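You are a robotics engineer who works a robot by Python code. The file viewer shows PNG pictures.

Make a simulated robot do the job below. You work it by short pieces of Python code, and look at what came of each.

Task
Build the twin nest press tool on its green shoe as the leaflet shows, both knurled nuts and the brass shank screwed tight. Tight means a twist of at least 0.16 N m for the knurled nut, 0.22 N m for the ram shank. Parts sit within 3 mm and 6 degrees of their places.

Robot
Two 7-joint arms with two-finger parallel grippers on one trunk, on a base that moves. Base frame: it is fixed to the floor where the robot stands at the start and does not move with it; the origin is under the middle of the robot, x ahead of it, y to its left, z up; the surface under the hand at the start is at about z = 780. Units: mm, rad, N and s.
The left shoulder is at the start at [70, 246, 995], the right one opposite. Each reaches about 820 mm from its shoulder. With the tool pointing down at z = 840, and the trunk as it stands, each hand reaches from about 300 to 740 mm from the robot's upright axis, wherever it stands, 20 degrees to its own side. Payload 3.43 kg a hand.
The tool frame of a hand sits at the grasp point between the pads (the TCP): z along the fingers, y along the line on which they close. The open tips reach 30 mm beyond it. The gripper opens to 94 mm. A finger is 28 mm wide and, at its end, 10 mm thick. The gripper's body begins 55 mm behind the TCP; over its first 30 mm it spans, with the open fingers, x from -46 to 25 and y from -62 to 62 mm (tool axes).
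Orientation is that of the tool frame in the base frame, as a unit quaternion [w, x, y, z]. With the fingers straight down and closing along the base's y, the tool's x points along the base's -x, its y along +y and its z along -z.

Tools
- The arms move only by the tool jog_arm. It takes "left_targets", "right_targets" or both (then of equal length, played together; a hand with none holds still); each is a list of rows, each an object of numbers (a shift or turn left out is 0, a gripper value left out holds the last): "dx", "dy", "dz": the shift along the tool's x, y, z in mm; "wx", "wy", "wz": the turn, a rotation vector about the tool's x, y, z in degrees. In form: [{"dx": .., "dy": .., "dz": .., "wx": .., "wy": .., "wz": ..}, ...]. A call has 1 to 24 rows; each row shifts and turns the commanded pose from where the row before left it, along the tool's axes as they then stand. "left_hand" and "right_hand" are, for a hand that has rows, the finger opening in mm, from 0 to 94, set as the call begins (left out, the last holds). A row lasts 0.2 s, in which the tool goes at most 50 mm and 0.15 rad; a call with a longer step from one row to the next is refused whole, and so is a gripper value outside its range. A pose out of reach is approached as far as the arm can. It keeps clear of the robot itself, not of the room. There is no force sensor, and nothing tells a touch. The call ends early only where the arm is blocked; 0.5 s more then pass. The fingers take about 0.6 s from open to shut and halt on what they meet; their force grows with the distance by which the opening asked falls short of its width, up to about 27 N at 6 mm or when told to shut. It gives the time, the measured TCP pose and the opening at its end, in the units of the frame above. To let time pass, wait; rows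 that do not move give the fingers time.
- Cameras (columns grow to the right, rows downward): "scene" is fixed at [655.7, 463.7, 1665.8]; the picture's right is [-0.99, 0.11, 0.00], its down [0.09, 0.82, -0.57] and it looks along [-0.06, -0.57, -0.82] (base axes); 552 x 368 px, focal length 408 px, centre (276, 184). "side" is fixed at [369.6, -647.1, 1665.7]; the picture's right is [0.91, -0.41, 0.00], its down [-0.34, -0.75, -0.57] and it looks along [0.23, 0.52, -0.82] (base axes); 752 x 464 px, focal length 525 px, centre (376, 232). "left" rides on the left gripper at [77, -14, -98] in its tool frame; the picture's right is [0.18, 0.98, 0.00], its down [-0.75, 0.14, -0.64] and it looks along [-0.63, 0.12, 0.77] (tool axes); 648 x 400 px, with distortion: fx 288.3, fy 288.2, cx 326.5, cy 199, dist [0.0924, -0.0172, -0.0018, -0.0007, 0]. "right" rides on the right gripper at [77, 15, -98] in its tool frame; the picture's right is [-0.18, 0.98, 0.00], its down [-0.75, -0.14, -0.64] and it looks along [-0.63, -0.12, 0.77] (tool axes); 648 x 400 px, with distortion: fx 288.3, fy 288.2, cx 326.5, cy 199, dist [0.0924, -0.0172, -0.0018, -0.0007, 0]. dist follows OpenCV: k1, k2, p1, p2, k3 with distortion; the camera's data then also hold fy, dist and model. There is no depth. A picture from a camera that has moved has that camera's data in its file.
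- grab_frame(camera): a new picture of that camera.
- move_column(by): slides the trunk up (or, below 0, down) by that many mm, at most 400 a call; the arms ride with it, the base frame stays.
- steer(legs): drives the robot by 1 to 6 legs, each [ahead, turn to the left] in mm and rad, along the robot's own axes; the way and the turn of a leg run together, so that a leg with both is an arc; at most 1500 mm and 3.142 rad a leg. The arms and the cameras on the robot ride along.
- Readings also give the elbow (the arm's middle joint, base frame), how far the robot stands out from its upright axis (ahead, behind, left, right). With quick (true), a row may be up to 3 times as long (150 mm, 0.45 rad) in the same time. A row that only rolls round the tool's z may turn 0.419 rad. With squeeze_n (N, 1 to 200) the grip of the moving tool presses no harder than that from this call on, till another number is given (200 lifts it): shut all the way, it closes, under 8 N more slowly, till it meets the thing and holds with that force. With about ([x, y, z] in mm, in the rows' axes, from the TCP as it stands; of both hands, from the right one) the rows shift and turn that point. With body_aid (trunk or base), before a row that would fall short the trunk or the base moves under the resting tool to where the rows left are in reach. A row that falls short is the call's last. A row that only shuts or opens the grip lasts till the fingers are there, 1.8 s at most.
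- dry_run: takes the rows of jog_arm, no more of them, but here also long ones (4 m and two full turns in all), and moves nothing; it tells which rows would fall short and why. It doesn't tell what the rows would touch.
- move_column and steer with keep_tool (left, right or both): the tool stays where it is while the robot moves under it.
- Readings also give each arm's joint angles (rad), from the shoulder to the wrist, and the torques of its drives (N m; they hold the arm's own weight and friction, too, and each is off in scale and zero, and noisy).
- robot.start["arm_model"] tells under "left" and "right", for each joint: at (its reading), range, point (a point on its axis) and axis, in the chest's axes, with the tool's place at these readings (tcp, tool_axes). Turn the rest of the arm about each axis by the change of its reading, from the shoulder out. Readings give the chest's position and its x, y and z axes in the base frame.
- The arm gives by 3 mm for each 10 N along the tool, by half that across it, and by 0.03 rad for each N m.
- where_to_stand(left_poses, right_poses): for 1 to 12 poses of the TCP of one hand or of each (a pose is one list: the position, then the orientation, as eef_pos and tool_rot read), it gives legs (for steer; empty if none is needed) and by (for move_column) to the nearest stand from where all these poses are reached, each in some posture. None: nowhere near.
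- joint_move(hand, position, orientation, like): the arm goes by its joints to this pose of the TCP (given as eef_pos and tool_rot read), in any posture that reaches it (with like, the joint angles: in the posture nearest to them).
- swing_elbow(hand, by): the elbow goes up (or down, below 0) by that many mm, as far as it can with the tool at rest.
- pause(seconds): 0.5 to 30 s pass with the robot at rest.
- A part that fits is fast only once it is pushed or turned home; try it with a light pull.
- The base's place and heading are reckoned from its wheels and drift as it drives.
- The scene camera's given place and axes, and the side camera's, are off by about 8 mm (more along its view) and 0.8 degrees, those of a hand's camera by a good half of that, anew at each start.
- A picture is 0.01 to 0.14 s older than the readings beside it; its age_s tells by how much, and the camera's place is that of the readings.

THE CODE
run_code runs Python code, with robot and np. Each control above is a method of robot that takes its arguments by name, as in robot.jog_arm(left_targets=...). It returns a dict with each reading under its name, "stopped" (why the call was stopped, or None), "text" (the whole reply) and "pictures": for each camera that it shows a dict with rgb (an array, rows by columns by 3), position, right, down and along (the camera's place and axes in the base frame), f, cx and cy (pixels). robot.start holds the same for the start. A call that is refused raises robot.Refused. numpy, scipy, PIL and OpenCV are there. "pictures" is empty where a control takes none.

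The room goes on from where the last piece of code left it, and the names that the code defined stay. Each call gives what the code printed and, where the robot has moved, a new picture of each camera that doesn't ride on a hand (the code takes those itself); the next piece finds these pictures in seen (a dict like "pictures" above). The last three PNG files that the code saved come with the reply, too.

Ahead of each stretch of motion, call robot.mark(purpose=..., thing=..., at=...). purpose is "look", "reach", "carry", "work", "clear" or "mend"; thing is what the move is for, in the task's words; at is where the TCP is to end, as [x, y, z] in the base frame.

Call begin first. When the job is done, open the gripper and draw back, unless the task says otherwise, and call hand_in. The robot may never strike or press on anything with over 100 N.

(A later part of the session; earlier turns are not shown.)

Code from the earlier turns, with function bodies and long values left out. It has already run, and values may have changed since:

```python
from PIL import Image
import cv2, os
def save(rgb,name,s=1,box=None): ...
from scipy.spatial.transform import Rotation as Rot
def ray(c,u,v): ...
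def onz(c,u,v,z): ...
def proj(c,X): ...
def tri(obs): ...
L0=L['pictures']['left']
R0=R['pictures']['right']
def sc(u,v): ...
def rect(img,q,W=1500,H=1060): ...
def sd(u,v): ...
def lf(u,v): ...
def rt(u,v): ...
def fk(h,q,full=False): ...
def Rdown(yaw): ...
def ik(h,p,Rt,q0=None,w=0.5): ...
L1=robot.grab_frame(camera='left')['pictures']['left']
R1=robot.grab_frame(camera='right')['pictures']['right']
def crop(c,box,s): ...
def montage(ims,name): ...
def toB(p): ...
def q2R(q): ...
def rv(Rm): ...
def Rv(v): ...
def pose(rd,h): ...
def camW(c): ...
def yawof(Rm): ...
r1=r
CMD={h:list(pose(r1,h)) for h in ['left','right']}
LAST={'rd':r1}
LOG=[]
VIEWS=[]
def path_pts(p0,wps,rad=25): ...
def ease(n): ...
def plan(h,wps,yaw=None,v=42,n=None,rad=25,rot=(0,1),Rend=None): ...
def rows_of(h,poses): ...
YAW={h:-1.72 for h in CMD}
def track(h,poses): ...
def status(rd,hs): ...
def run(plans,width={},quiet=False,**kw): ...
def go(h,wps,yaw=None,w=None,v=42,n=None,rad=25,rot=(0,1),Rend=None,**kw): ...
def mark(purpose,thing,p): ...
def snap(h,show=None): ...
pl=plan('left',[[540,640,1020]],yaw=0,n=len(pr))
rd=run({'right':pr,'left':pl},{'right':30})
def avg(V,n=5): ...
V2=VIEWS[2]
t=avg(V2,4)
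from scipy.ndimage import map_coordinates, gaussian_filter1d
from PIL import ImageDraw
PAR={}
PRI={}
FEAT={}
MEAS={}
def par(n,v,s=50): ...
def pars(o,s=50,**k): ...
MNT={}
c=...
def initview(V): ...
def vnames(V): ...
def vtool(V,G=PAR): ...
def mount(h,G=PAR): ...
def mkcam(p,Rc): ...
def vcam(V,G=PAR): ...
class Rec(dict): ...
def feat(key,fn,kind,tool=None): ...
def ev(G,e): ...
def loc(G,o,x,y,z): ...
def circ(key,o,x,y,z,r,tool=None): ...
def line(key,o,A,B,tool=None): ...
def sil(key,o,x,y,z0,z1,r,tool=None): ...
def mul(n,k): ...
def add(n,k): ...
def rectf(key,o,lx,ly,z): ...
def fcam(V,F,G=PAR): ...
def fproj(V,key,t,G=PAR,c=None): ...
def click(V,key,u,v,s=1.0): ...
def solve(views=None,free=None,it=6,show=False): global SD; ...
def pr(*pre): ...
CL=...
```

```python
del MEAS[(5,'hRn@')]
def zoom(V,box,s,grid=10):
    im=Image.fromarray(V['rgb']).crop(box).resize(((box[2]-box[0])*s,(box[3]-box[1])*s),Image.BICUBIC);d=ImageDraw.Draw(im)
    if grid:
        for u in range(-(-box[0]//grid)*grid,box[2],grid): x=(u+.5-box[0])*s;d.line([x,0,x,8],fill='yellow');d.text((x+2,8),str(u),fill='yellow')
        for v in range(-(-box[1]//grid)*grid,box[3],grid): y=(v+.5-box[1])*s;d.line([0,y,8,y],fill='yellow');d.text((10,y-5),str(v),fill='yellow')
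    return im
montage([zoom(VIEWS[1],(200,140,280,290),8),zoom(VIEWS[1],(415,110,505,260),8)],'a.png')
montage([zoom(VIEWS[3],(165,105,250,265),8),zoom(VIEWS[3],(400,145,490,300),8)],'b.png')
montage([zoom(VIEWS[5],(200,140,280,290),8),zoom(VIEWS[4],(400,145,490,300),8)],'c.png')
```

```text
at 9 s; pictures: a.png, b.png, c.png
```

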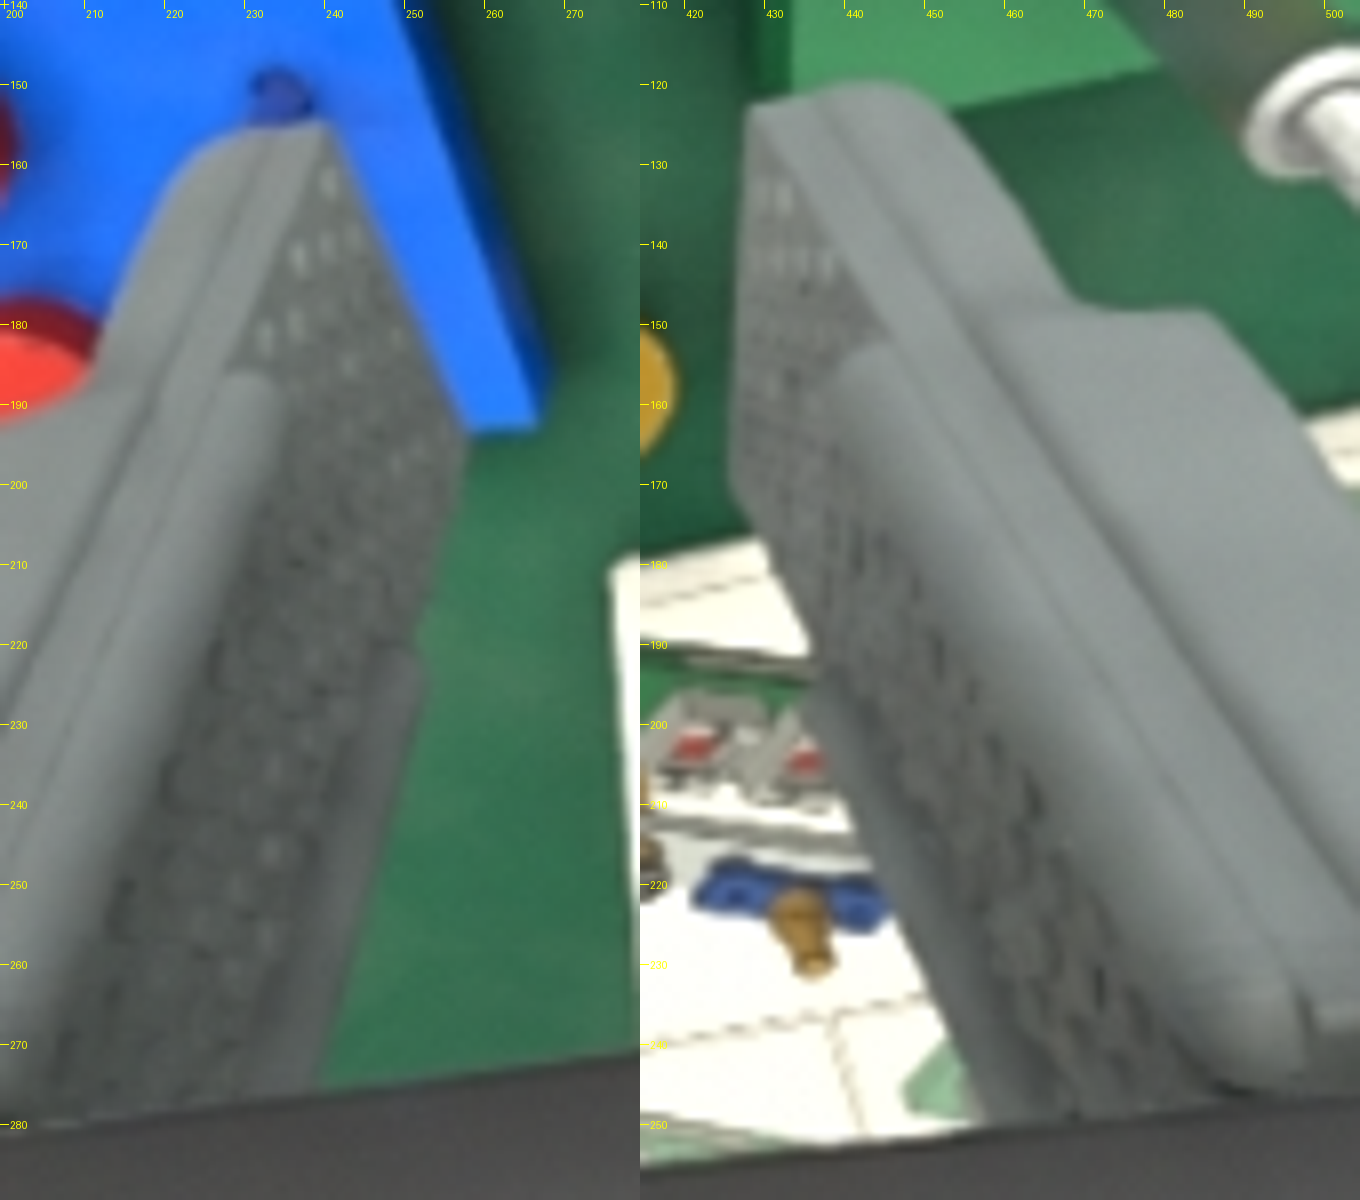

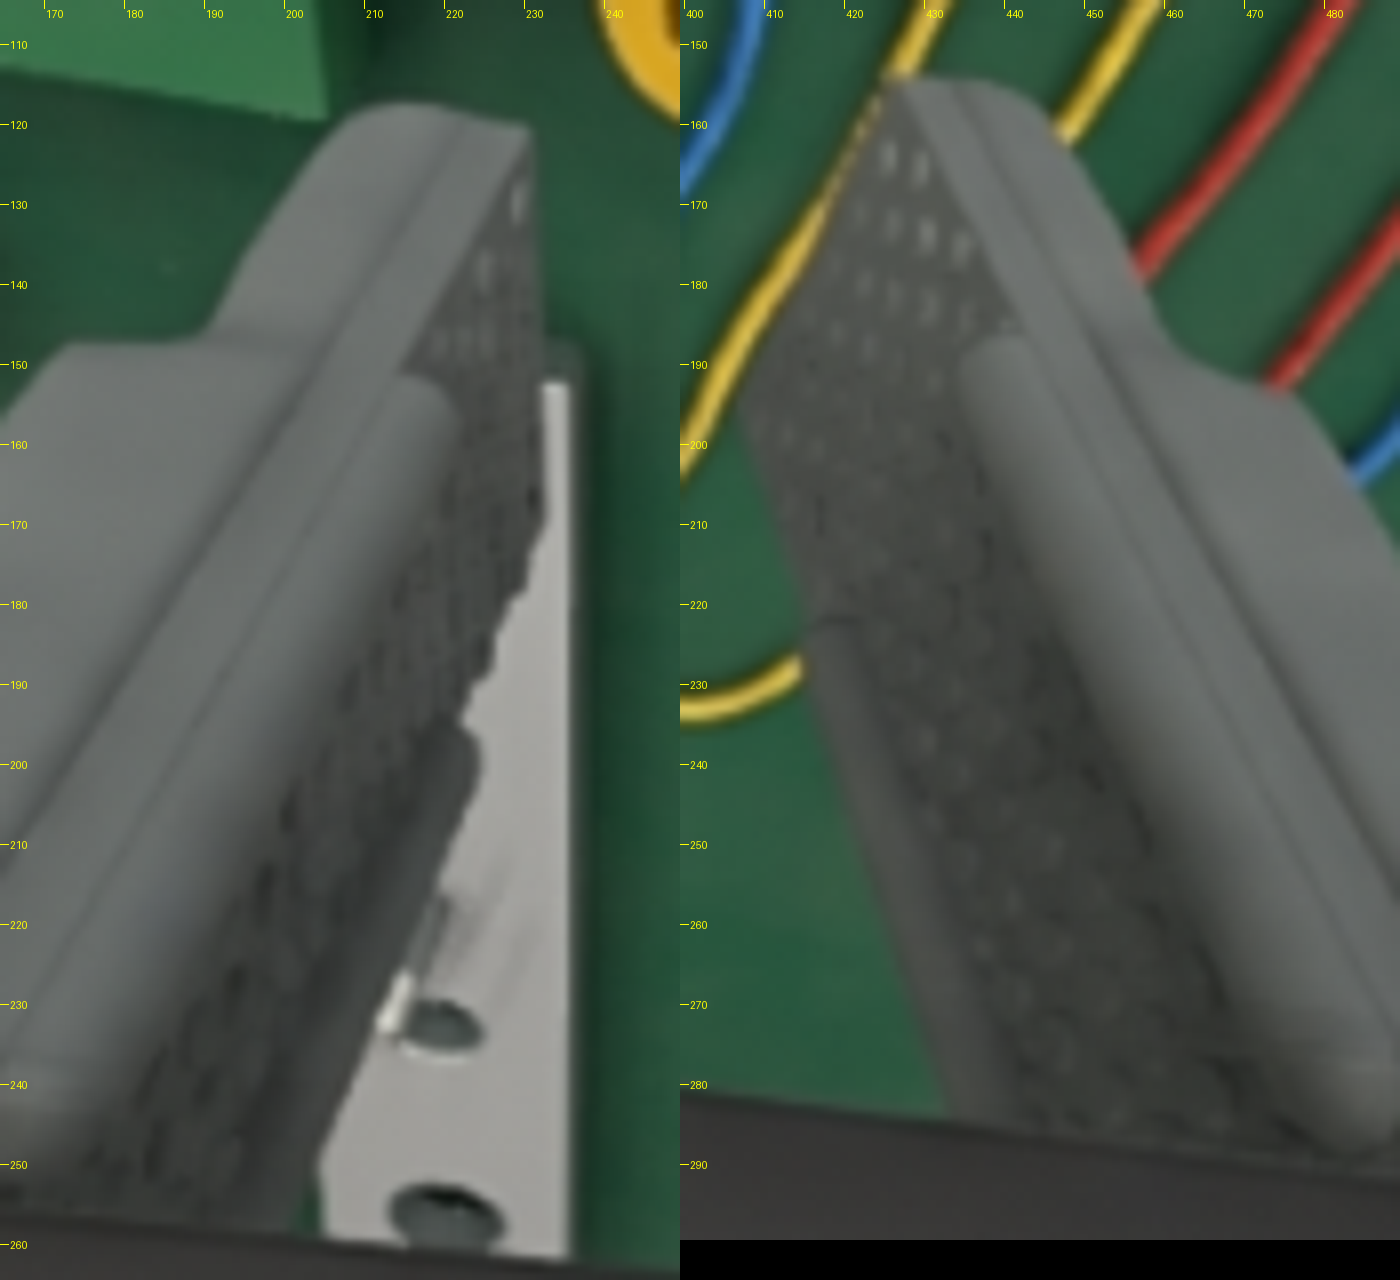

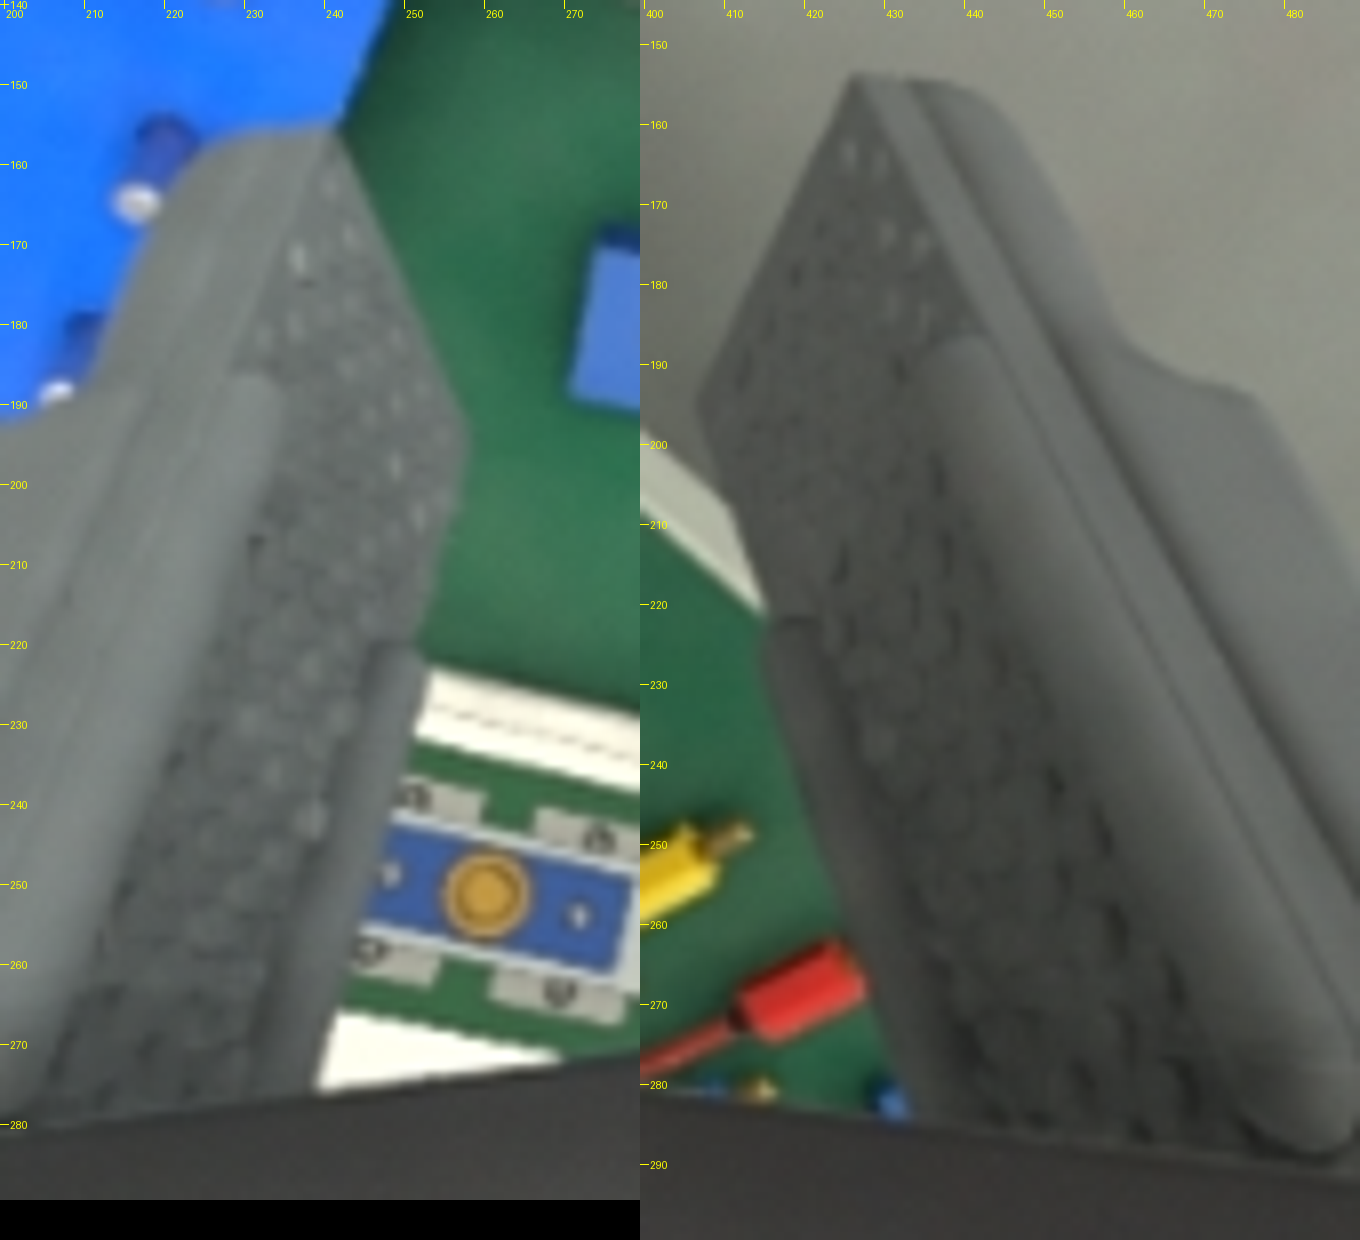

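```python
for m in MEAS.values(): m['px']=m['px']-0.5
par('f.x',14,1.5);par('f.g',0,0.6);par('f.z',30,0.3);pars('bolt',x=25,z=-62,y1=18,y2=36)
def tipfeat(w):
    for sy in (-1,1):
        for sx in (-1,1): line(f'tip{w}.{sy}.{sx}',None,(mul('f.x',sx),lambda G,sy=sy:sy*(w/2+G['f.g']),'f.z'),(0,0,0),tool=True)
for w in (94,29.8): tipfeat(w)
for k,u,v in [('94.-1.1',240.5,154.8),('94.-1.-1',258.2,194),('94.1.1',427.7,122.6),('94.1.-1',425.5,171.5),('29.8.-1.1',300.25,145.25),('29.8.1.1',361.75,134.5),('29.8.-1.-1',312.1,185.5)]: click(VIEWS[1],'tip'+k,u,v,0.5)
for k,u,v in [('94.-1.1',230.8,120.2),('94.-1.-1',232.8,170),('94.1.1',426,153.6),('94.1.-1',406.4,194.5)]: click(VIEWS[3],'tip'+k,u,v,0.5)
for i,y in enumerate([mul('bolt.y2',-1),mul('bolt.y1',-1),'bolt.y1','bolt.y2']):
    line(f'bolt{i}',None,('bolt.x',y,'bolt.z'),(0,0,0),tool=True)
    click(VIEWS[1],f'bolt{i}',*(np.array([(341,627),(482,609),(848,571),(1021,556)][i])/2-.5),0.7);click(VIEWS[3],f'bolt{i}',*(np.array([(305,583),(496,597),(895,638),(1051,658)][i])/2-.5),0.7)
solve(show=True,it=8);pr('he','f.','bolt')
for (i,k),m in MEAS.items():
    if k.startswith(('tip','bolt')): print(i,k,m['r'],end='; ')
def hull(mask,pts):
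    cv2.fillConvexPoly(mask,cv2.convexHull(np.clip(np.round(pts),-2000,2000).astype(np.int32)),1)
def gmask(V):
    c=mkcam(*mount(V['h']));w=V['rd'][V['h']+'_width']/2;m=np.zeros((400,648),np.uint8)
    box=lambda x0,x1,y0,y1,z0,z1:proj(c,[[x,y,z] for x in(x0,x1) for y in(y0,y1) for z in(z0,z1)])
    for s in(-1,1):
        hull(m,box(-14,14,s*(w-.3),s*(w+10.5),10,30));hull(m,box(-14,14,s*(w-2),s*(w+17),-50,13));hull(m,box(-18,18,s*w,s*(w+19),-62,-43))
    P=np.array([(313,570),(1058,488),(1174,650),(1296,800),(215,800),(233,730)] if V['h']=='right' else [(272,504),(1075,593),(1185,780),(1185,800),(85,800),(135,692)])/2
    hull(m,P);return cv2.dilate(m,np.ones((5,5),np.uint8))
def ycc(rgb):
    a=rgb.astype(np.float32);Y=a@np.float32([.299,.587,.114]);return np.dstack([Y,0.35*(a[...,2]-Y),0.45*(a[...,0]-Y)])
def edges(V,key,w=2.5,tr=None,n=None,s=0.5,thr=4,occ=None,sign=0):
    F=FEAT[key];c=fcam(V,F)
    if 'ycc' not in V: V['ycc']=ycc(V['rgb']);V['mask']=gmask(V)
    if tr=='far' or tr=='near':
        X=F['fn'](PAR,np.array([0,.5]),c['position']).mean(0);a=np.arctan2(*(X-c['position'])[1::-1])/2/np.pi+(0 if tr=='far' else .5);tr=(a-.27,a+.27)
    tr=tr or ((0,1) if F['kind']=='c' else (0.04,0.96))
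    tt=np.linspace(*tr,200);X=F['fn'](PAR,tt,c['position']);d=X-c['position'];dep=d@c['along']
    ok=(dep>20)&(np.linalg.norm(d,axis=1)<dep*1.75)
    if ok.sum()<5: MEAS.pop((V['id'],key),None);return
    p=proj(c,X);ok&=(p[:,0]>4)&(p[:,0]<643)&(p[:,1]>4)&(p[:,1]<395)
    if not F['tool']:
        pi=np.clip(np.round(p),0,[647,399]).astype(int);ok&=V['mask'][pi[:,1],pi[:,0]]==0
    if occ: ok&=~occ(c['position'],X)
    if ok.sum()<5: MEAS.pop((V['id'],key),None);return
    ln=np.linalg.norm(np.diff(p,axis=0),axis=1)[ok[1:]&ok[:-1]].sum();n=n or int(np.clip(ln/2.5,4,30))
    t=tt[ok][np.linspace(0,ok.sum()-1,n+2).round().astype(int)[1:-1]]
    p=fproj(V,key,t,c=c);tg=fproj(V,key,t+1e-3,c=c)-p;tg/=np.linalg.norm(tg,axis=1)[:,None];nn=np.c_[-tg[:,1],tg[:,0]]
    ss=np.arange(-w-2,w+2.01,0.25);prof=0
    for o in(-.8,0,.8):
        q=p[:,None]+nn[:,None]*ss[None,:,None]+tg[:,None]*o
        prof=prof+np.stack([map_coordinates(V['ycc'][...,k],[q[...,1],q[...,0]],order=1,mode='nearest') for k in range(3)],-1)/3
    gg=gaussian_filter1d(prof,2.2,axis=1,order=1)*4;g=np.linalg.norm(gg,axis=2)
    if sign: g=g*(gg[...,0]*sign>0)
    inn=abs(ss)<=w;i=np.argmax(g*inn*np.exp(-.5*(ss/(1.5*w))**2),axis=1);ar=np.arange(len(t))
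    for _ in range(2): i=np.clip(i+(g[ar,i+1]>g[ar,i])*1-(g[ar,i-1]>g[ar,i])*1,1,len(ss)-2)
    a,b,cc=g[ar,i-1],g[ar,i],g[ar,i+1];good=(b>=a)&(b>=cc)&(b>thr);off=ss[i]+.25*.5*(a-cc)/np.minimum(a-2*b+cc,-1e-6)
    MEAS[(V['id'],key)]=dict(t=t[good],px=(p+nn*off[:,None])[good],n=nn[good],s=s)
def overlay(V,box=(0,0,648,400),s=2,keys=None,pts=True):
    im=zoom(V,box,s,0 if s<4 else 10);d=ImageDraw.Draw(im);T=lambda p:(p+.5-np.array(box[:2]))*s
    for k in (keys if keys is not None else [k for (i,k) in MEAS if i==V['id'] and k[-1]!='@']):
        F=FEAT[k];c=fcam(V,F);X=F['fn'](PAR,np.linspace(0,1,60),c['position']);dd=X-c['position'];ok=(dd@c['along'])*1.9>np.linalg.norm(dd,axis=1)
        q=T(proj(c,X[ok])) if ok.sum()>1 else []
        if len(q)>1: d.line([tuple(x) for x in q],fill=(255,0,255),width=1)
        if pts and (V['id'],k) in MEAS:
            for x,y in T(MEAS[(V['id'],k)]['px']): d.rectangle([x-1,y-1,x+1,y+1],fill=(0,255,255))
    return im
E4=lambda o:[f'{o}.e{i}' for i in range(4)]
KEYS=E4('rack')+[f'pin{i}' for i in range(4)]+['pun0t','pun1t','pun0','pun1','red0','red1']+E4('nest0')+E4('nest1')+['nest0.h0','nest0.h1','nest1.h0','nest1.h1']+E4('blue')+['blue.h0','blue.h1','blue.h2']+E4('shoe')+['hRn','hRm','hRf','hLn','hLm','hLf','postR.top','postL.top','postR.sh','postL.sh','postR.sa','postR.sb','postL.sa','postL.sb']+[o+x for o in['nutL','nutR','bushL','bushR','yelL','yelR','slvL','slvR'] for x in('','.h')]+E4('plate')+[f'plate.h{i}' for i in range(4)]
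overlay(VIEWS[1],keys=KEYS).save('a.png');overlay(VIEWS[2],keys=KEYS).save('b.png');overlay(VIEWS[4],keys=KEYS).save('c.png')
```

```text
n 274 median|r| 0.212 rms 0.371
heleft.x=2.75(0.60) heleft.y=-1.73(0.38) heleft.z=1.70(0.73) heleft.u=-0.20(0.10) heleft.v=-0.10(0.19) heleft.w=0.11(0.12) heright.x=7.17(0.61) heright.y=-4.70(0.27) heright.z=-3.74(0.76) heright.u=-0.18(0.09) heright.v=0.01(0.18) heright.w=-0.19(0.10)
f.x=13.69(0.12) f.g=0.68(0.21) f.z=30.02(0.30)
bolt.x=24.06(0.86) bolt.z=-63.72(0.73) bolt.y1=21.58(0.32) bolt.y2=39.33(0.57)
1 tip94.-1.1@ [ 0.1  -0.46]; 1 tip94.-1.-1@ [0.01 0.44]; 1 tip94.1.1@ [0.38 0.33]; 1 tip94.1.-1@ [ 0.03 -1.95]; 1 tip29.8.-1.1@ [ 0.4  -0.45]; 1 tip29.8.1.1@ [-0.42  0.16]; 1 tip29.8.-1.-1@ [-0.09  1.08]; 3 tip94.-1.1@ [0.18 0.37]; 3 tip94.-1.-1@ [-0.04 -0.53]; 3 tip94.1.1@ [ 0.25 -0.13]; 3 tip94.1.-1@ [-0.17  0.66]; 1 bolt0@ [-0.15  0.13]; 3 bolt0@ [-0.21 -0.03]; 1 bolt1@ [0.1  0.22]; 3 bolt1@ [-0.05  0.13]; 1 bolt2@ [-0.26 -0.09]; 3 bolt2@ [ 0.29 -0.  ]; 1 bolt3@ [-0.12  0.11]; 3 bolt3@ [-0.22 -0.43];
at 9 s; pictures: a.png, b.png, c.png
```

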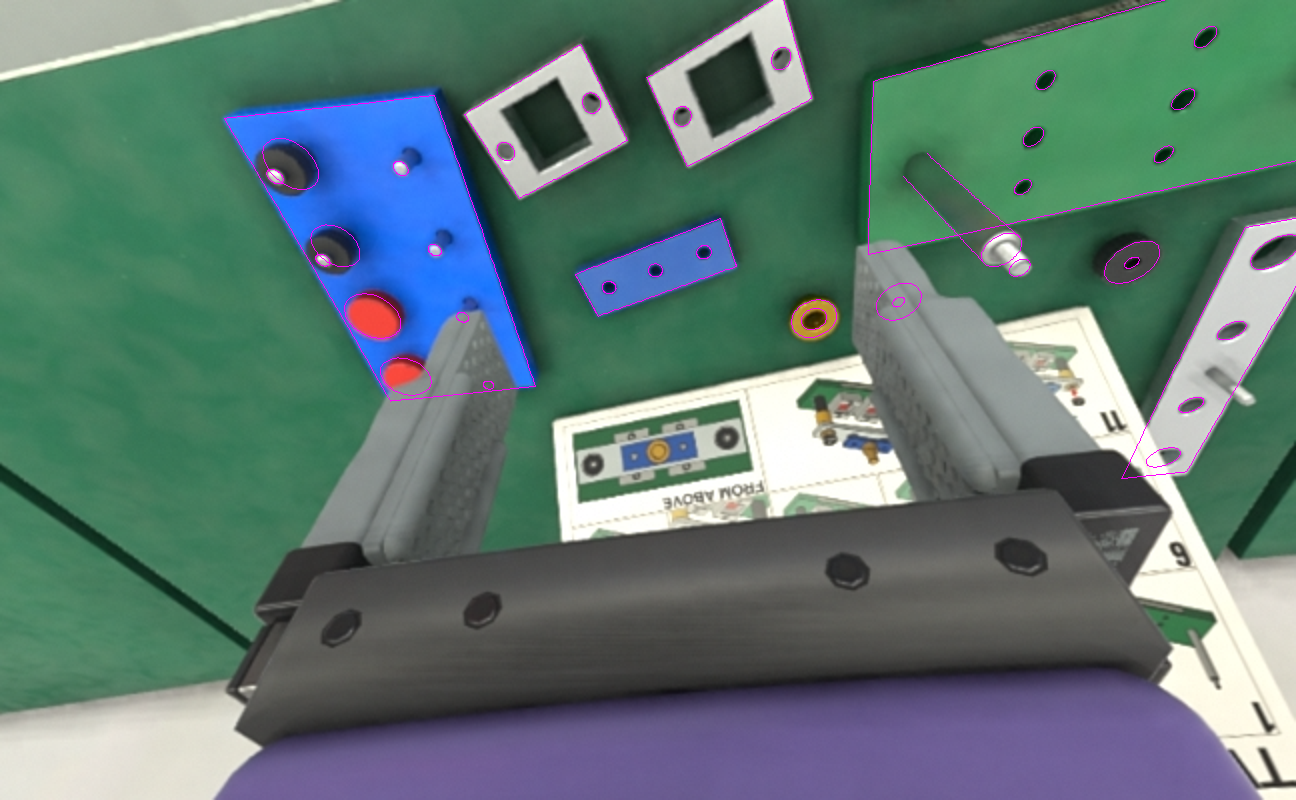

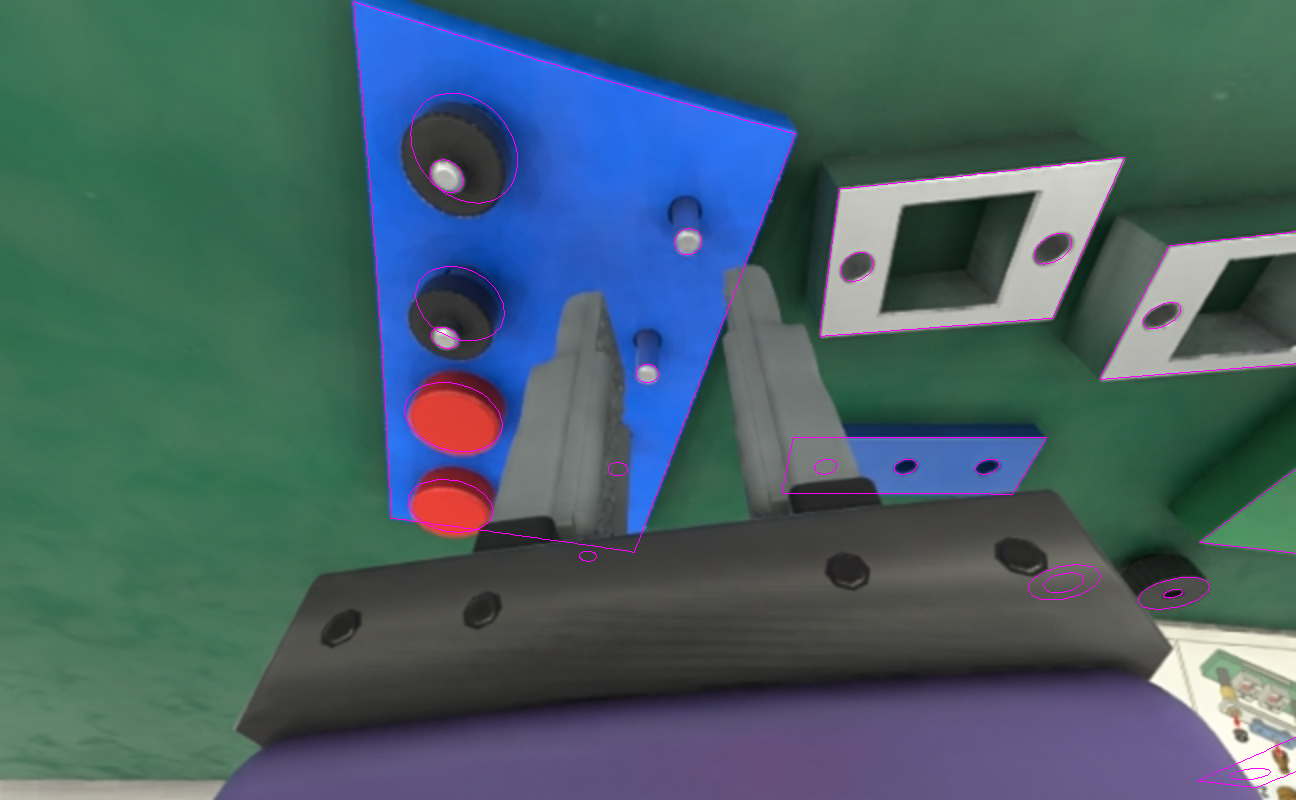

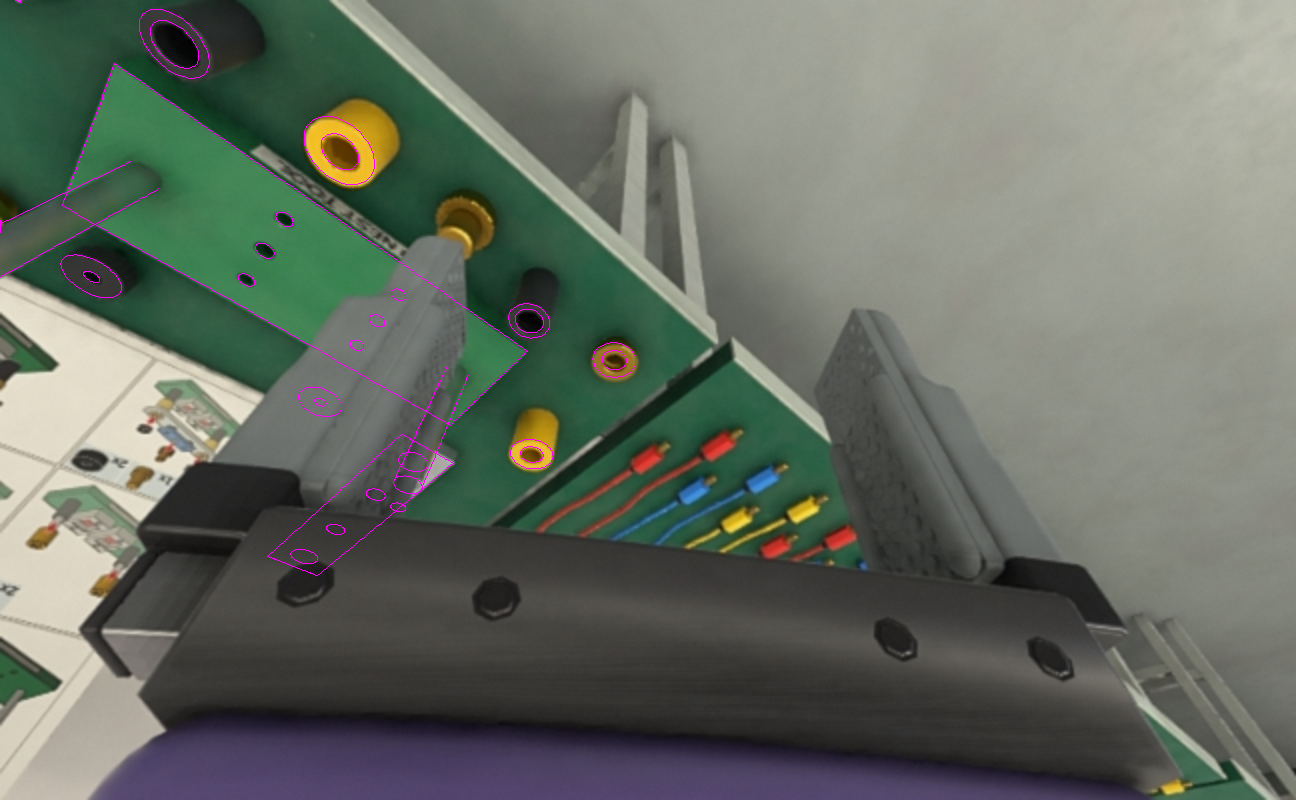

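```python
PAR['pun.z']=PAR['pun.zt']-8;PAR['pun.r']=13.5;PAR['pin3.x']=PAR['pin2.x']+49.5;PAR['pin3.y']=PAR['pin2.y']-4.2;PAR['red.z']+=1
OCC={}
def ocyl(n,o,r,z1,z0=770,x=0,y=0): OCC[n]=('cyl',o,x,y,r,z0,z1)
def obox(n,o,lx,ly,z1,z0=770): OCC[n]=('box',o,lx,ly,z0,z1)
for s,sg in [('R',-1),('L',1)]: ocyl('post'+s,'shoe','shoe.pr','shoe.sz',y=mul('shoe.py',sg));ocyl('post'+s+'.t','shoe','shoe.tr','shoe.pz',y=mul('shoe.py',sg))
for i in range(4): ocyl(f'pin{i}',f'pin{i}',4,'pin.z')
for i in range(2): ocyl(f'pun{i}',f'pun{i}','pun.r','pun.z');ocyl(f'red{i}',f'red{i}','red.r','red.z');obox(f'nest{i}',f'nest{i}','nest.lx','nest.ly','nest.z')
for k in['nut','bush','yel','slv']:
    for s in'LR': ocyl(k+s,k+s,k+'.r',k+'.z')
pars('shank',x=484,y=433,z=822,r=9,R=16,zf=797);ocyl('shank','shank','shank.r','shank.z');ocyl('shank.f','shank','shank.R','shank.zf');circ('shank','shank',0,0,'shank.z','shank.r');circ('shank.f','shank',0,0,'shank.zf','shank.R')
ocyl('stud','plate',4,'plate.zs')
HELD={}
def occf(key,V=None):
    own=key.split('.')[0]
    def f(cp,X):
        d=cp-X;d/=np.linalg.norm(d,axis=1)[:,None];Q=X[:,None]+d[:,None]*np.arange(1.5,190,2.5)[None,:,None];hid=np.zeros(len(X),bool)
        for n,o in OCC.items():
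            nn=n.split('.')[0]
            if nn==own or own==nn+'t': continue
            if o[0]=='cyl':
                c=loc(PAR,o[1],o[2],o[3],0);ins=(np.hypot(Q[...,0]-c[0],Q[...,1]-c[1])<ev(PAR,o[4])+1.5)&(Q[...,2]<ev(PAR,o[6])+.5)&(Q[...,2]>ev(PAR,o[5]))
            else:
                a=np.radians(PAR[o[1]+'.yaw']);x=Q[...,0]-PAR[o[1]+'.x'];y=Q[...,1]-PAR[o[1]+'.y']
                ins=(abs(x*np.cos(a)+y*np.sin(a))<ev(PAR,o[2])/2+1.5)&(abs(-x*np.sin(a)+y*np.cos(a))<ev(PAR,o[3])/2+1.5)&(Q[...,2]<ev(PAR,o[5])+.5)&(Q[...,2]>ev(PAR,o[4]))
            hid|=ins.any(1)
        if V is not None and V.get('held') is not None:
            pi=np.clip(np.round(proj(vcam(V),X)),0,[647,399]).astype(int);hid|=V['held'][pi[:,1],pi[:,0]]>0
        return hid
    return f
def meas(V,keys,w=2.0,**k):
    for key in keys:
        tr=None
        if key.startswith('post') and key[-3:] in('.sa','.sb'): tr=(0.35,0.95)
        if key.startswith('post') and key.endswith('.sh'): tr='near'
        if key.startswith('post') and key.endswith('.top'): tr='far'
        edges(V,key,w=w,tr=tr,occ=occf(key,V),**k)
keys=[k for k in KEYS if k not in('postR.top','postL.top')]
for it,w in enumerate([3,2,1.5]):
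    for V in VIEWS: meas(V,[k for k in keys if not(k.startswith('plate') and V['id'] in(1,2,5))],w)
    if it==0:
        for (i,k),m in MEAS.items():
            if k[-1]=='@' and not FEAT[k]['tool']: m['s']=2.0
    solve(show=True,it=5)
pr('he','odo','rack','pin','pun','red','nest','blue','shoe','nut','bush','yel','slv','plate','v')
overlay(VIEWS[1]).save('a.png');overlay(VIEWS[2]).save('b.png');overlay(VIEWS[3]).save('c.png')
```

```text
n 3309 median|r| 0.119 rms 0.649
n 3296 median|r| 0.112 rms 0.379
n 3297 median|r| 0.112 rms 0.341
heleft.x=2.77(0.44) heleft.y=-1.89(0.25) heleft.z=1.67(0.70) heleft.u=-0.22(0.07) heleft.v=-0.12(0.08) heleft.w=0.03(0.08) heright.x=7.05(0.46) heright.y=-4.59(0.19) heright.z=-3.85(0.73) heright.u=-0.18(0.06) heright.v=0.07(0.08) heright.w=-0.13(0.07)
odo.x=2.43(0.61) odo.y=-2.18(0.66) odo.w=0.47(0.08)
rack.x=586.46(0.69) rack.y=-41.80(0.53) rack.yaw=-4.68(0.07) rack.lx=210.28(0.45) rack.ly=120.22(0.24) rack.z=796.00(0.90)
pin.z=817.20(0.94) pin.r=3.73(0.07) pin0.x=514.63(0.65) pin0.y=-0.74(0.48) pin1.x=564.30(0.71) pin1.y=-4.96(0.49) pin2.x=614.39(1.27) pin2.y=-8.26(0.62) pin3.x=662.32 pin3.y=-12.98
pun.z=819.44(0.91) pun.zt=825.70(0.91) pun.r=12.74(0.05) pun.rt=3.87(0.05) pun0.x=504.41(0.67) pun0.y=-65.27(0.55) pun1.x=554.24(0.70) pun1.y=-69.29(0.56)
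red.z=808.92(0.95) red.r=17.01(0.07) red0.x=606.90(0.76) red0.y=-73.65(0.59) red1.x=661.58(0.86) red1.y=-78.13(0.61)
nest.z=804.15(0.86) nest.lx=52.14(0.10) nest.ly=76.03(0.13) nest.d=28.98(0.08) nest.r=5.10(0.05) nest0.x=513.41(0.59) nest0.y=84.73(0.41) nest0.yaw=14.12(0.10) nest1.x=515.73(0.56) nest1.y=189.19(0.37) nest1.yaw=15.41(0.13)
blue.x=620.58(0.62) blue.y=125.13(0.41) blue.yaw=9.49(0.15) blue.lx=38.10(0.15) blue.ly=108.20(0.30) blue.z=787.99(0.89) blue.d=35.96(0.19) blue.r=4.44(0.14) blue.rm=4.32(0.19)
shoe.x=581.46(0.57) shoe.y=391.02(0.36) shoe.yaw=0.61(0.07) shoe.lx=104.08(0.17) shoe.ly=249.46(0.30) shoe.z=799.76(0.88) shoe.dx=29.11(0.10) shoe.dy=36.03(0.07) shoe.r=4.13(0.06) shoe.rm=5.30(0.07) shoe.py=97.95(0.15) shoe.pz=928.04(1.66) shoe.sz=909.78(0.83) shoe.pr=7.91(0.04) shoe.tr=4.00
nut.z=796.72(0.92) nut.r=15.83(0.07) nut.rh=4.12(0.10) nutL.x=681.91(0.64) nutL.y=434.39(0.41) nutR.x=678.94(0.64) nutR.y=290.61(0.40)
bush.z=797.95(0.97) bush.r=17.23(0.10) bush.rh=7.93(0.16) bushR.x=679.36(0.68) bushR.y=231.39(0.40) bushL.x=490.94(0.67) bushL.y=568.43(0.59)
yel.z=817.84(0.97) yel.r=17.10(0.08) yel.rh=8.80(0.09) yelR.x=481.35(0.64) yelR.y=362.59(0.40) yelL.x=596.57(0.66) yelL.y=575.08(0.48)
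slv.z=828.58(1.22) slv.r=14.01(0.11) slv.rh=8.38(0.08) slvR.x=483.16(0.78) slvR.y=293.61(0.48) slvL.x=488.37(0.82) slvL.y=493.04(0.56)
plate.x=796.06(0.87) plate.y=519.44(0.54) plate.yaw=-0.96(0.10) plate.lx=243.88(0.66) plate.ly=50.45(0.19) plate.z=791.69(1.04) plate.D=98.18(0.30) plate.d=36.18(0.24) plate.R=12.17(0.11) plate.r=8.16(0.14) plate.zs=824.66(2.60)
v0.x=0.02(0.46) v0.y=-0.02(0.46) v0.z=0.30(0.42) v0.u=-0.00(0.08) v0.v=-0.01(0.09) v0.w=0.07(0.08) v1.x=0.99(0.39) v1.y=0.24(0.41) v1.z=-0.65(0.32) v1.u=0.03(0.06) v1.v=-0.03(0.07) v1.w=-0.01(0.06) v2.x=-0.63(0.44) v2.y=-0.08(0.48) v2.z=-0.25(0.35) v2.u=-0.03(0.06) v2.v=0.02(0.07) v2.w=-0.03(0.06) v3.x=-0.36(0.47) v3.y=-0.14(0.48) v3.z=0.30(0.40) v3.u=-0.07(0.07) v3.v=-0.01(0.07) v3.w=-0.07(0.07) v4.x=-0.02(0.52) v4.y=0.15(0.50) v4.z=-0.16(0.45) v4.u=0.04(0.08) v4.v=0.02(0.08) v4.w=0.05(0.08) v5.x=0.03(0.52) v5.y=-0.15(0.50) v5.z=0.45(0.38) v5.u=0.02(0.06) v5.v=0.01(0.07) v5.w=-0.05(0.08)
at 9 s; pictures: a.png, b.png, c.png
```

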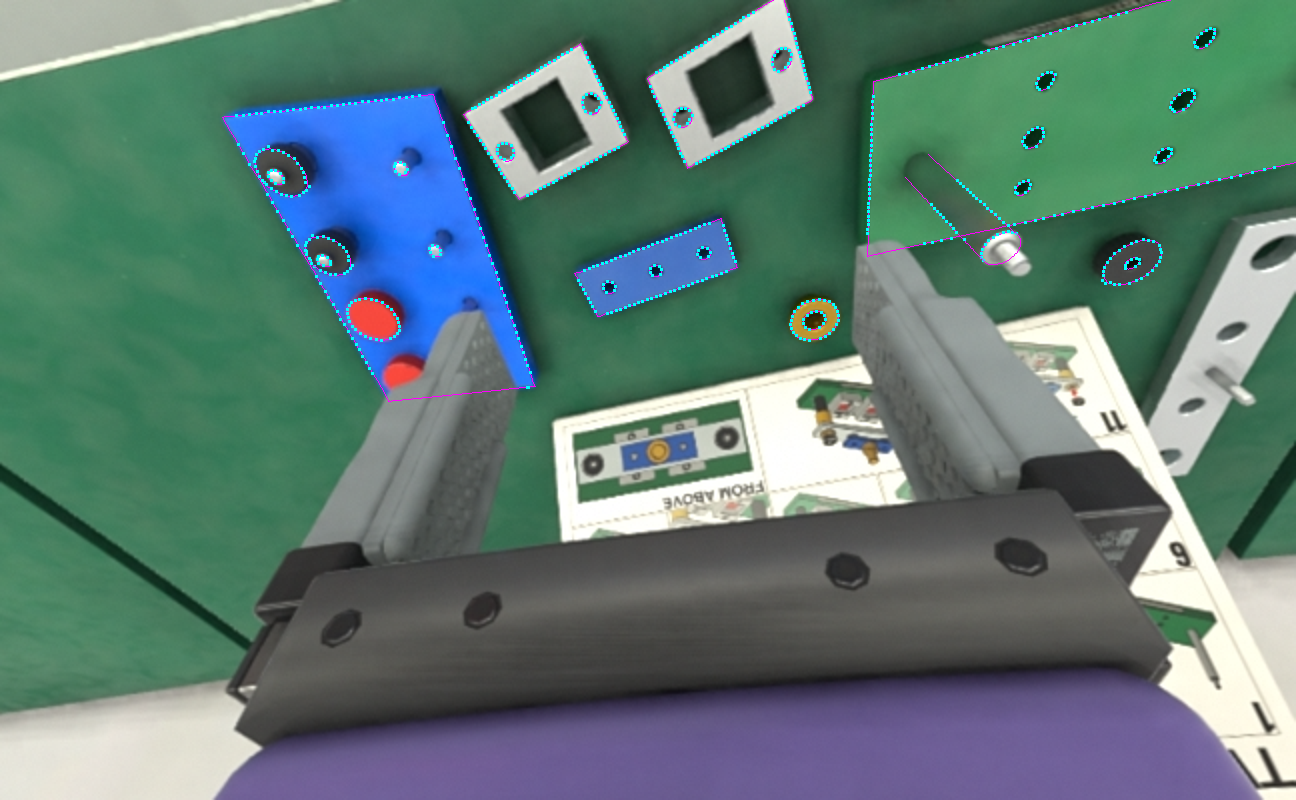

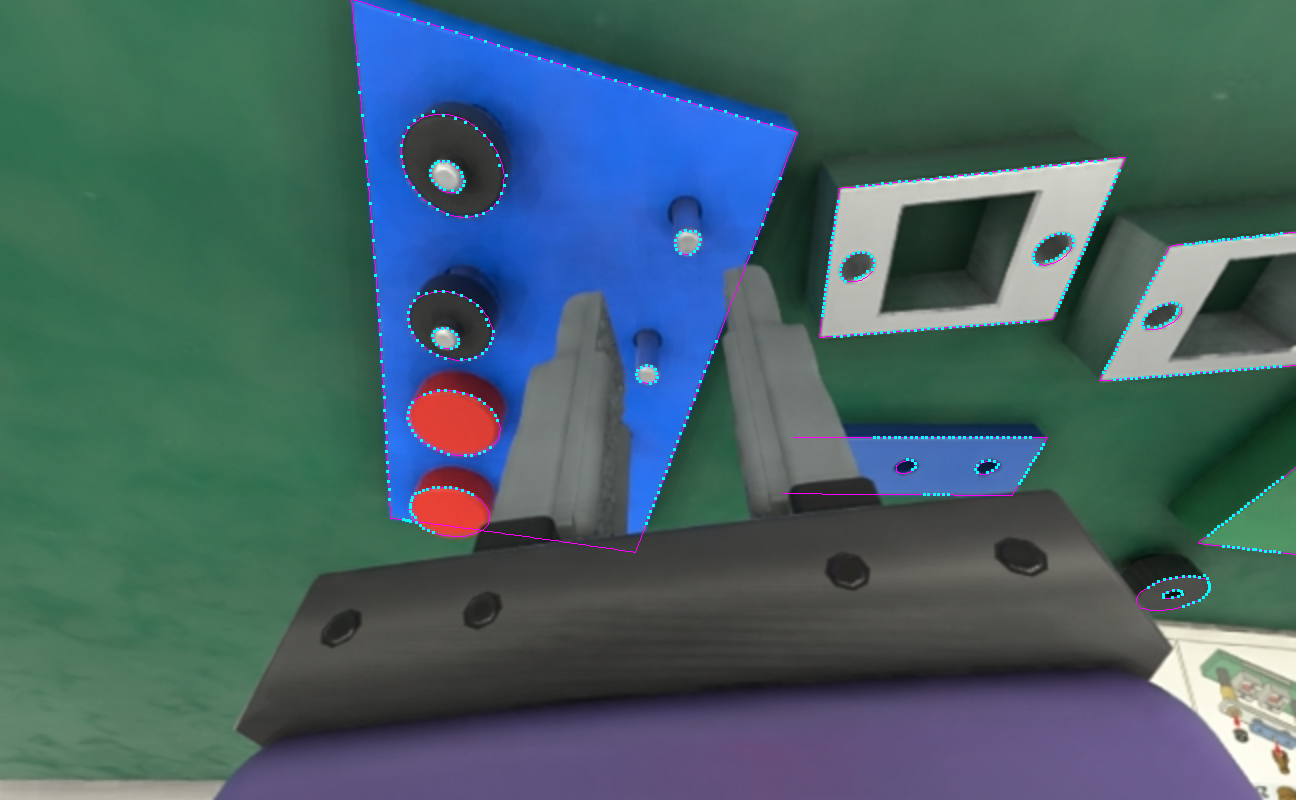

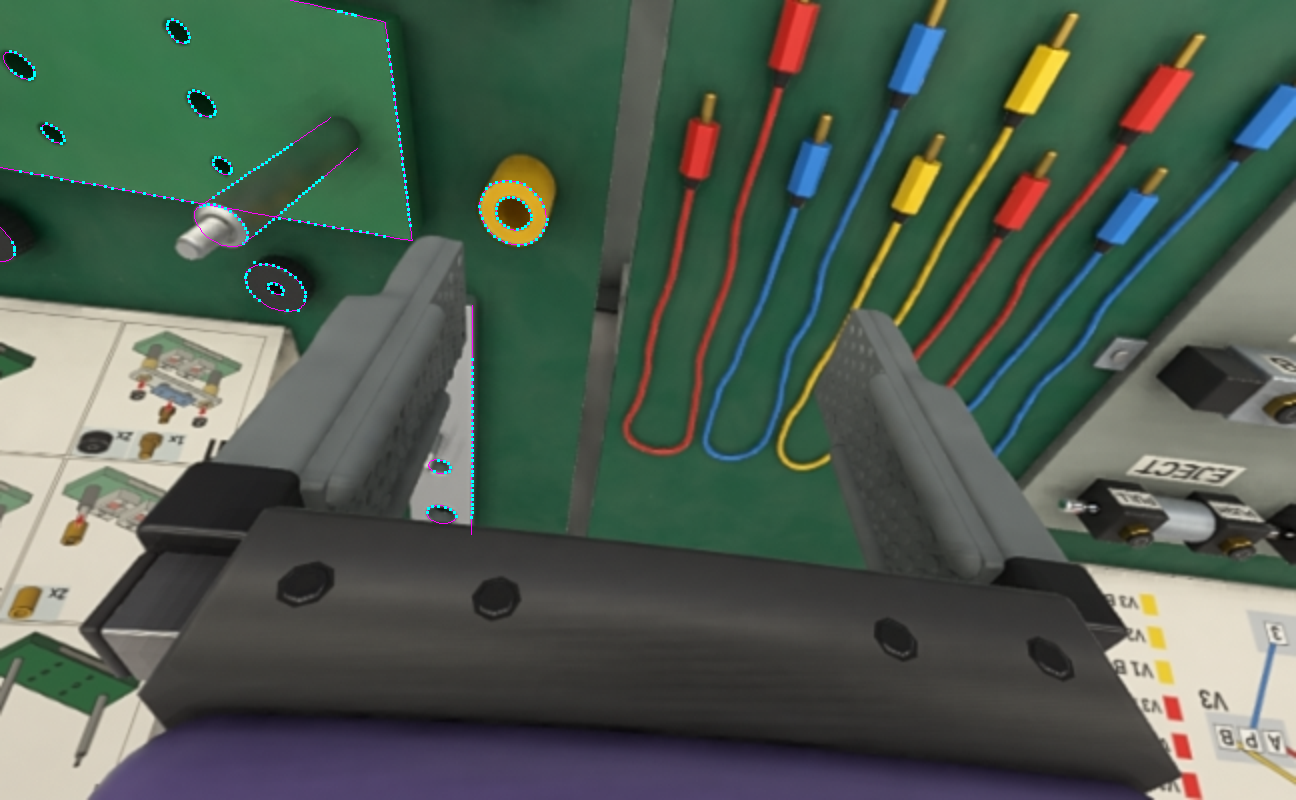

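```python
OFF={}
def setoff(V):
    p,Rm=vtool(V);OFF[V['h']]=p-V['cmd'][0];print('view',V['id'],'tool',p,'off',OFF[V['h']],'rot err',np.degrees(rv(Rm@V['cmd'][1].T)),'a',V['pa']-p,'b',V['pb']-p)
for i in(0,1,2,3): setoff(VIEWS[i])
def xy(o): return np.array([PAR[o+'.x'],PAR[o+'.y']])
ACT=set(keys)
def look(h,keys=None,n=3,free=None,ws=(4,2,1.5),held=None):
    V=snap(h);a=[V['rgb'].astype(float)]+[robot.grab_frame(camera=h)['pictures'][h]['rgb'].astype(float) for i in range(n-1)]
    V['rgb']=np.mean(a,0).round().astype(np.uint8);initview(V);V['held']=held
    if h in OFF:
        d=0.5*(V['cmd'][0]+OFF[h]-V['p0'])
        if np.linalg.norm(d)<1.5:
            for k,x in zip('xyz',d): PAR['v%d.%s'%(V['id'],k)]=x
    for w in ws:
        meas(V,keys if keys is not None else ACT,w);solve([V['id']],['v%d.'%V['id']]+(free or []),it=3,show=(w==ws[-1]))
    setoff(V);return V
tg=np.r_[xy('pin0'),835]
mark('reach','dowel pin',tg)
go('right',[tg-OFF['right']+[0,0,12],tg-OFF['right']],v=20)
V=look('right');p,Rm=vtool(V);print('pin in tool',Rm.T@(np.r_[xy('pin0'),PAR['pin.z']]-p))
overlay(V).save('a.png');zoom(V,(280,90,400,210),8).save('b.png')
```

```text
view 0 tool [ 679.86  507.12 1051.61] off [ 0.08  0.38 -0.19] rot err [-0.03 -0.02  0.07] a [-0.08 -0.38  0.19] b [ 0.05  0.41 -0.79]
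view 1 tool [ 513.82  150.3  1059.32] off [ 1.62  0.36 -0.28] rot err [ 0.02 -0.12  0.08] a [-1.62 -0.36  0.28] b [-0.36 -0.13  1.02]
view 2 tool [526.59  -4.11 874.13] off [ 2.59  0.89 -0.87] rot err [-0.14 -0.03 -0.18] a [ 0.14 -0.11  0.27] b [1.11 0.26 0.23]
view 3 tool [ 540.08  639.69 1020.41] off [ 0.08 -0.31  0.41] rot err [ 0.09 -0.21  0.  ] a [0.15 0.57 0.59] b [ 0.57 -0.29 -1.19]
t=10.5 right cmd [512.05  -1.63 835.87] yaw 20.0 err [ 3.25  2.35 -1.07] rot [-0.1  -0.05  0.43] w 29.6 q7 0.965 tq [9.2, -8.31, 7.24, -1.46, 0.07, 0.09, -0.01] stop None
n 495 median|r| 0.141 rms 0.487
view 6 tool [515.18  -0.72 833.73] off [ 3.13  0.91 -2.14] rot err [-0.18 -0.01  0.23] a [0.12 1.44 1.07] b [ 1.06 -0.5  -0.21]
pin in tool [ 0.5   0.22 16.52]
at 10 s; pictures: scene, side, a.png, b.png
```

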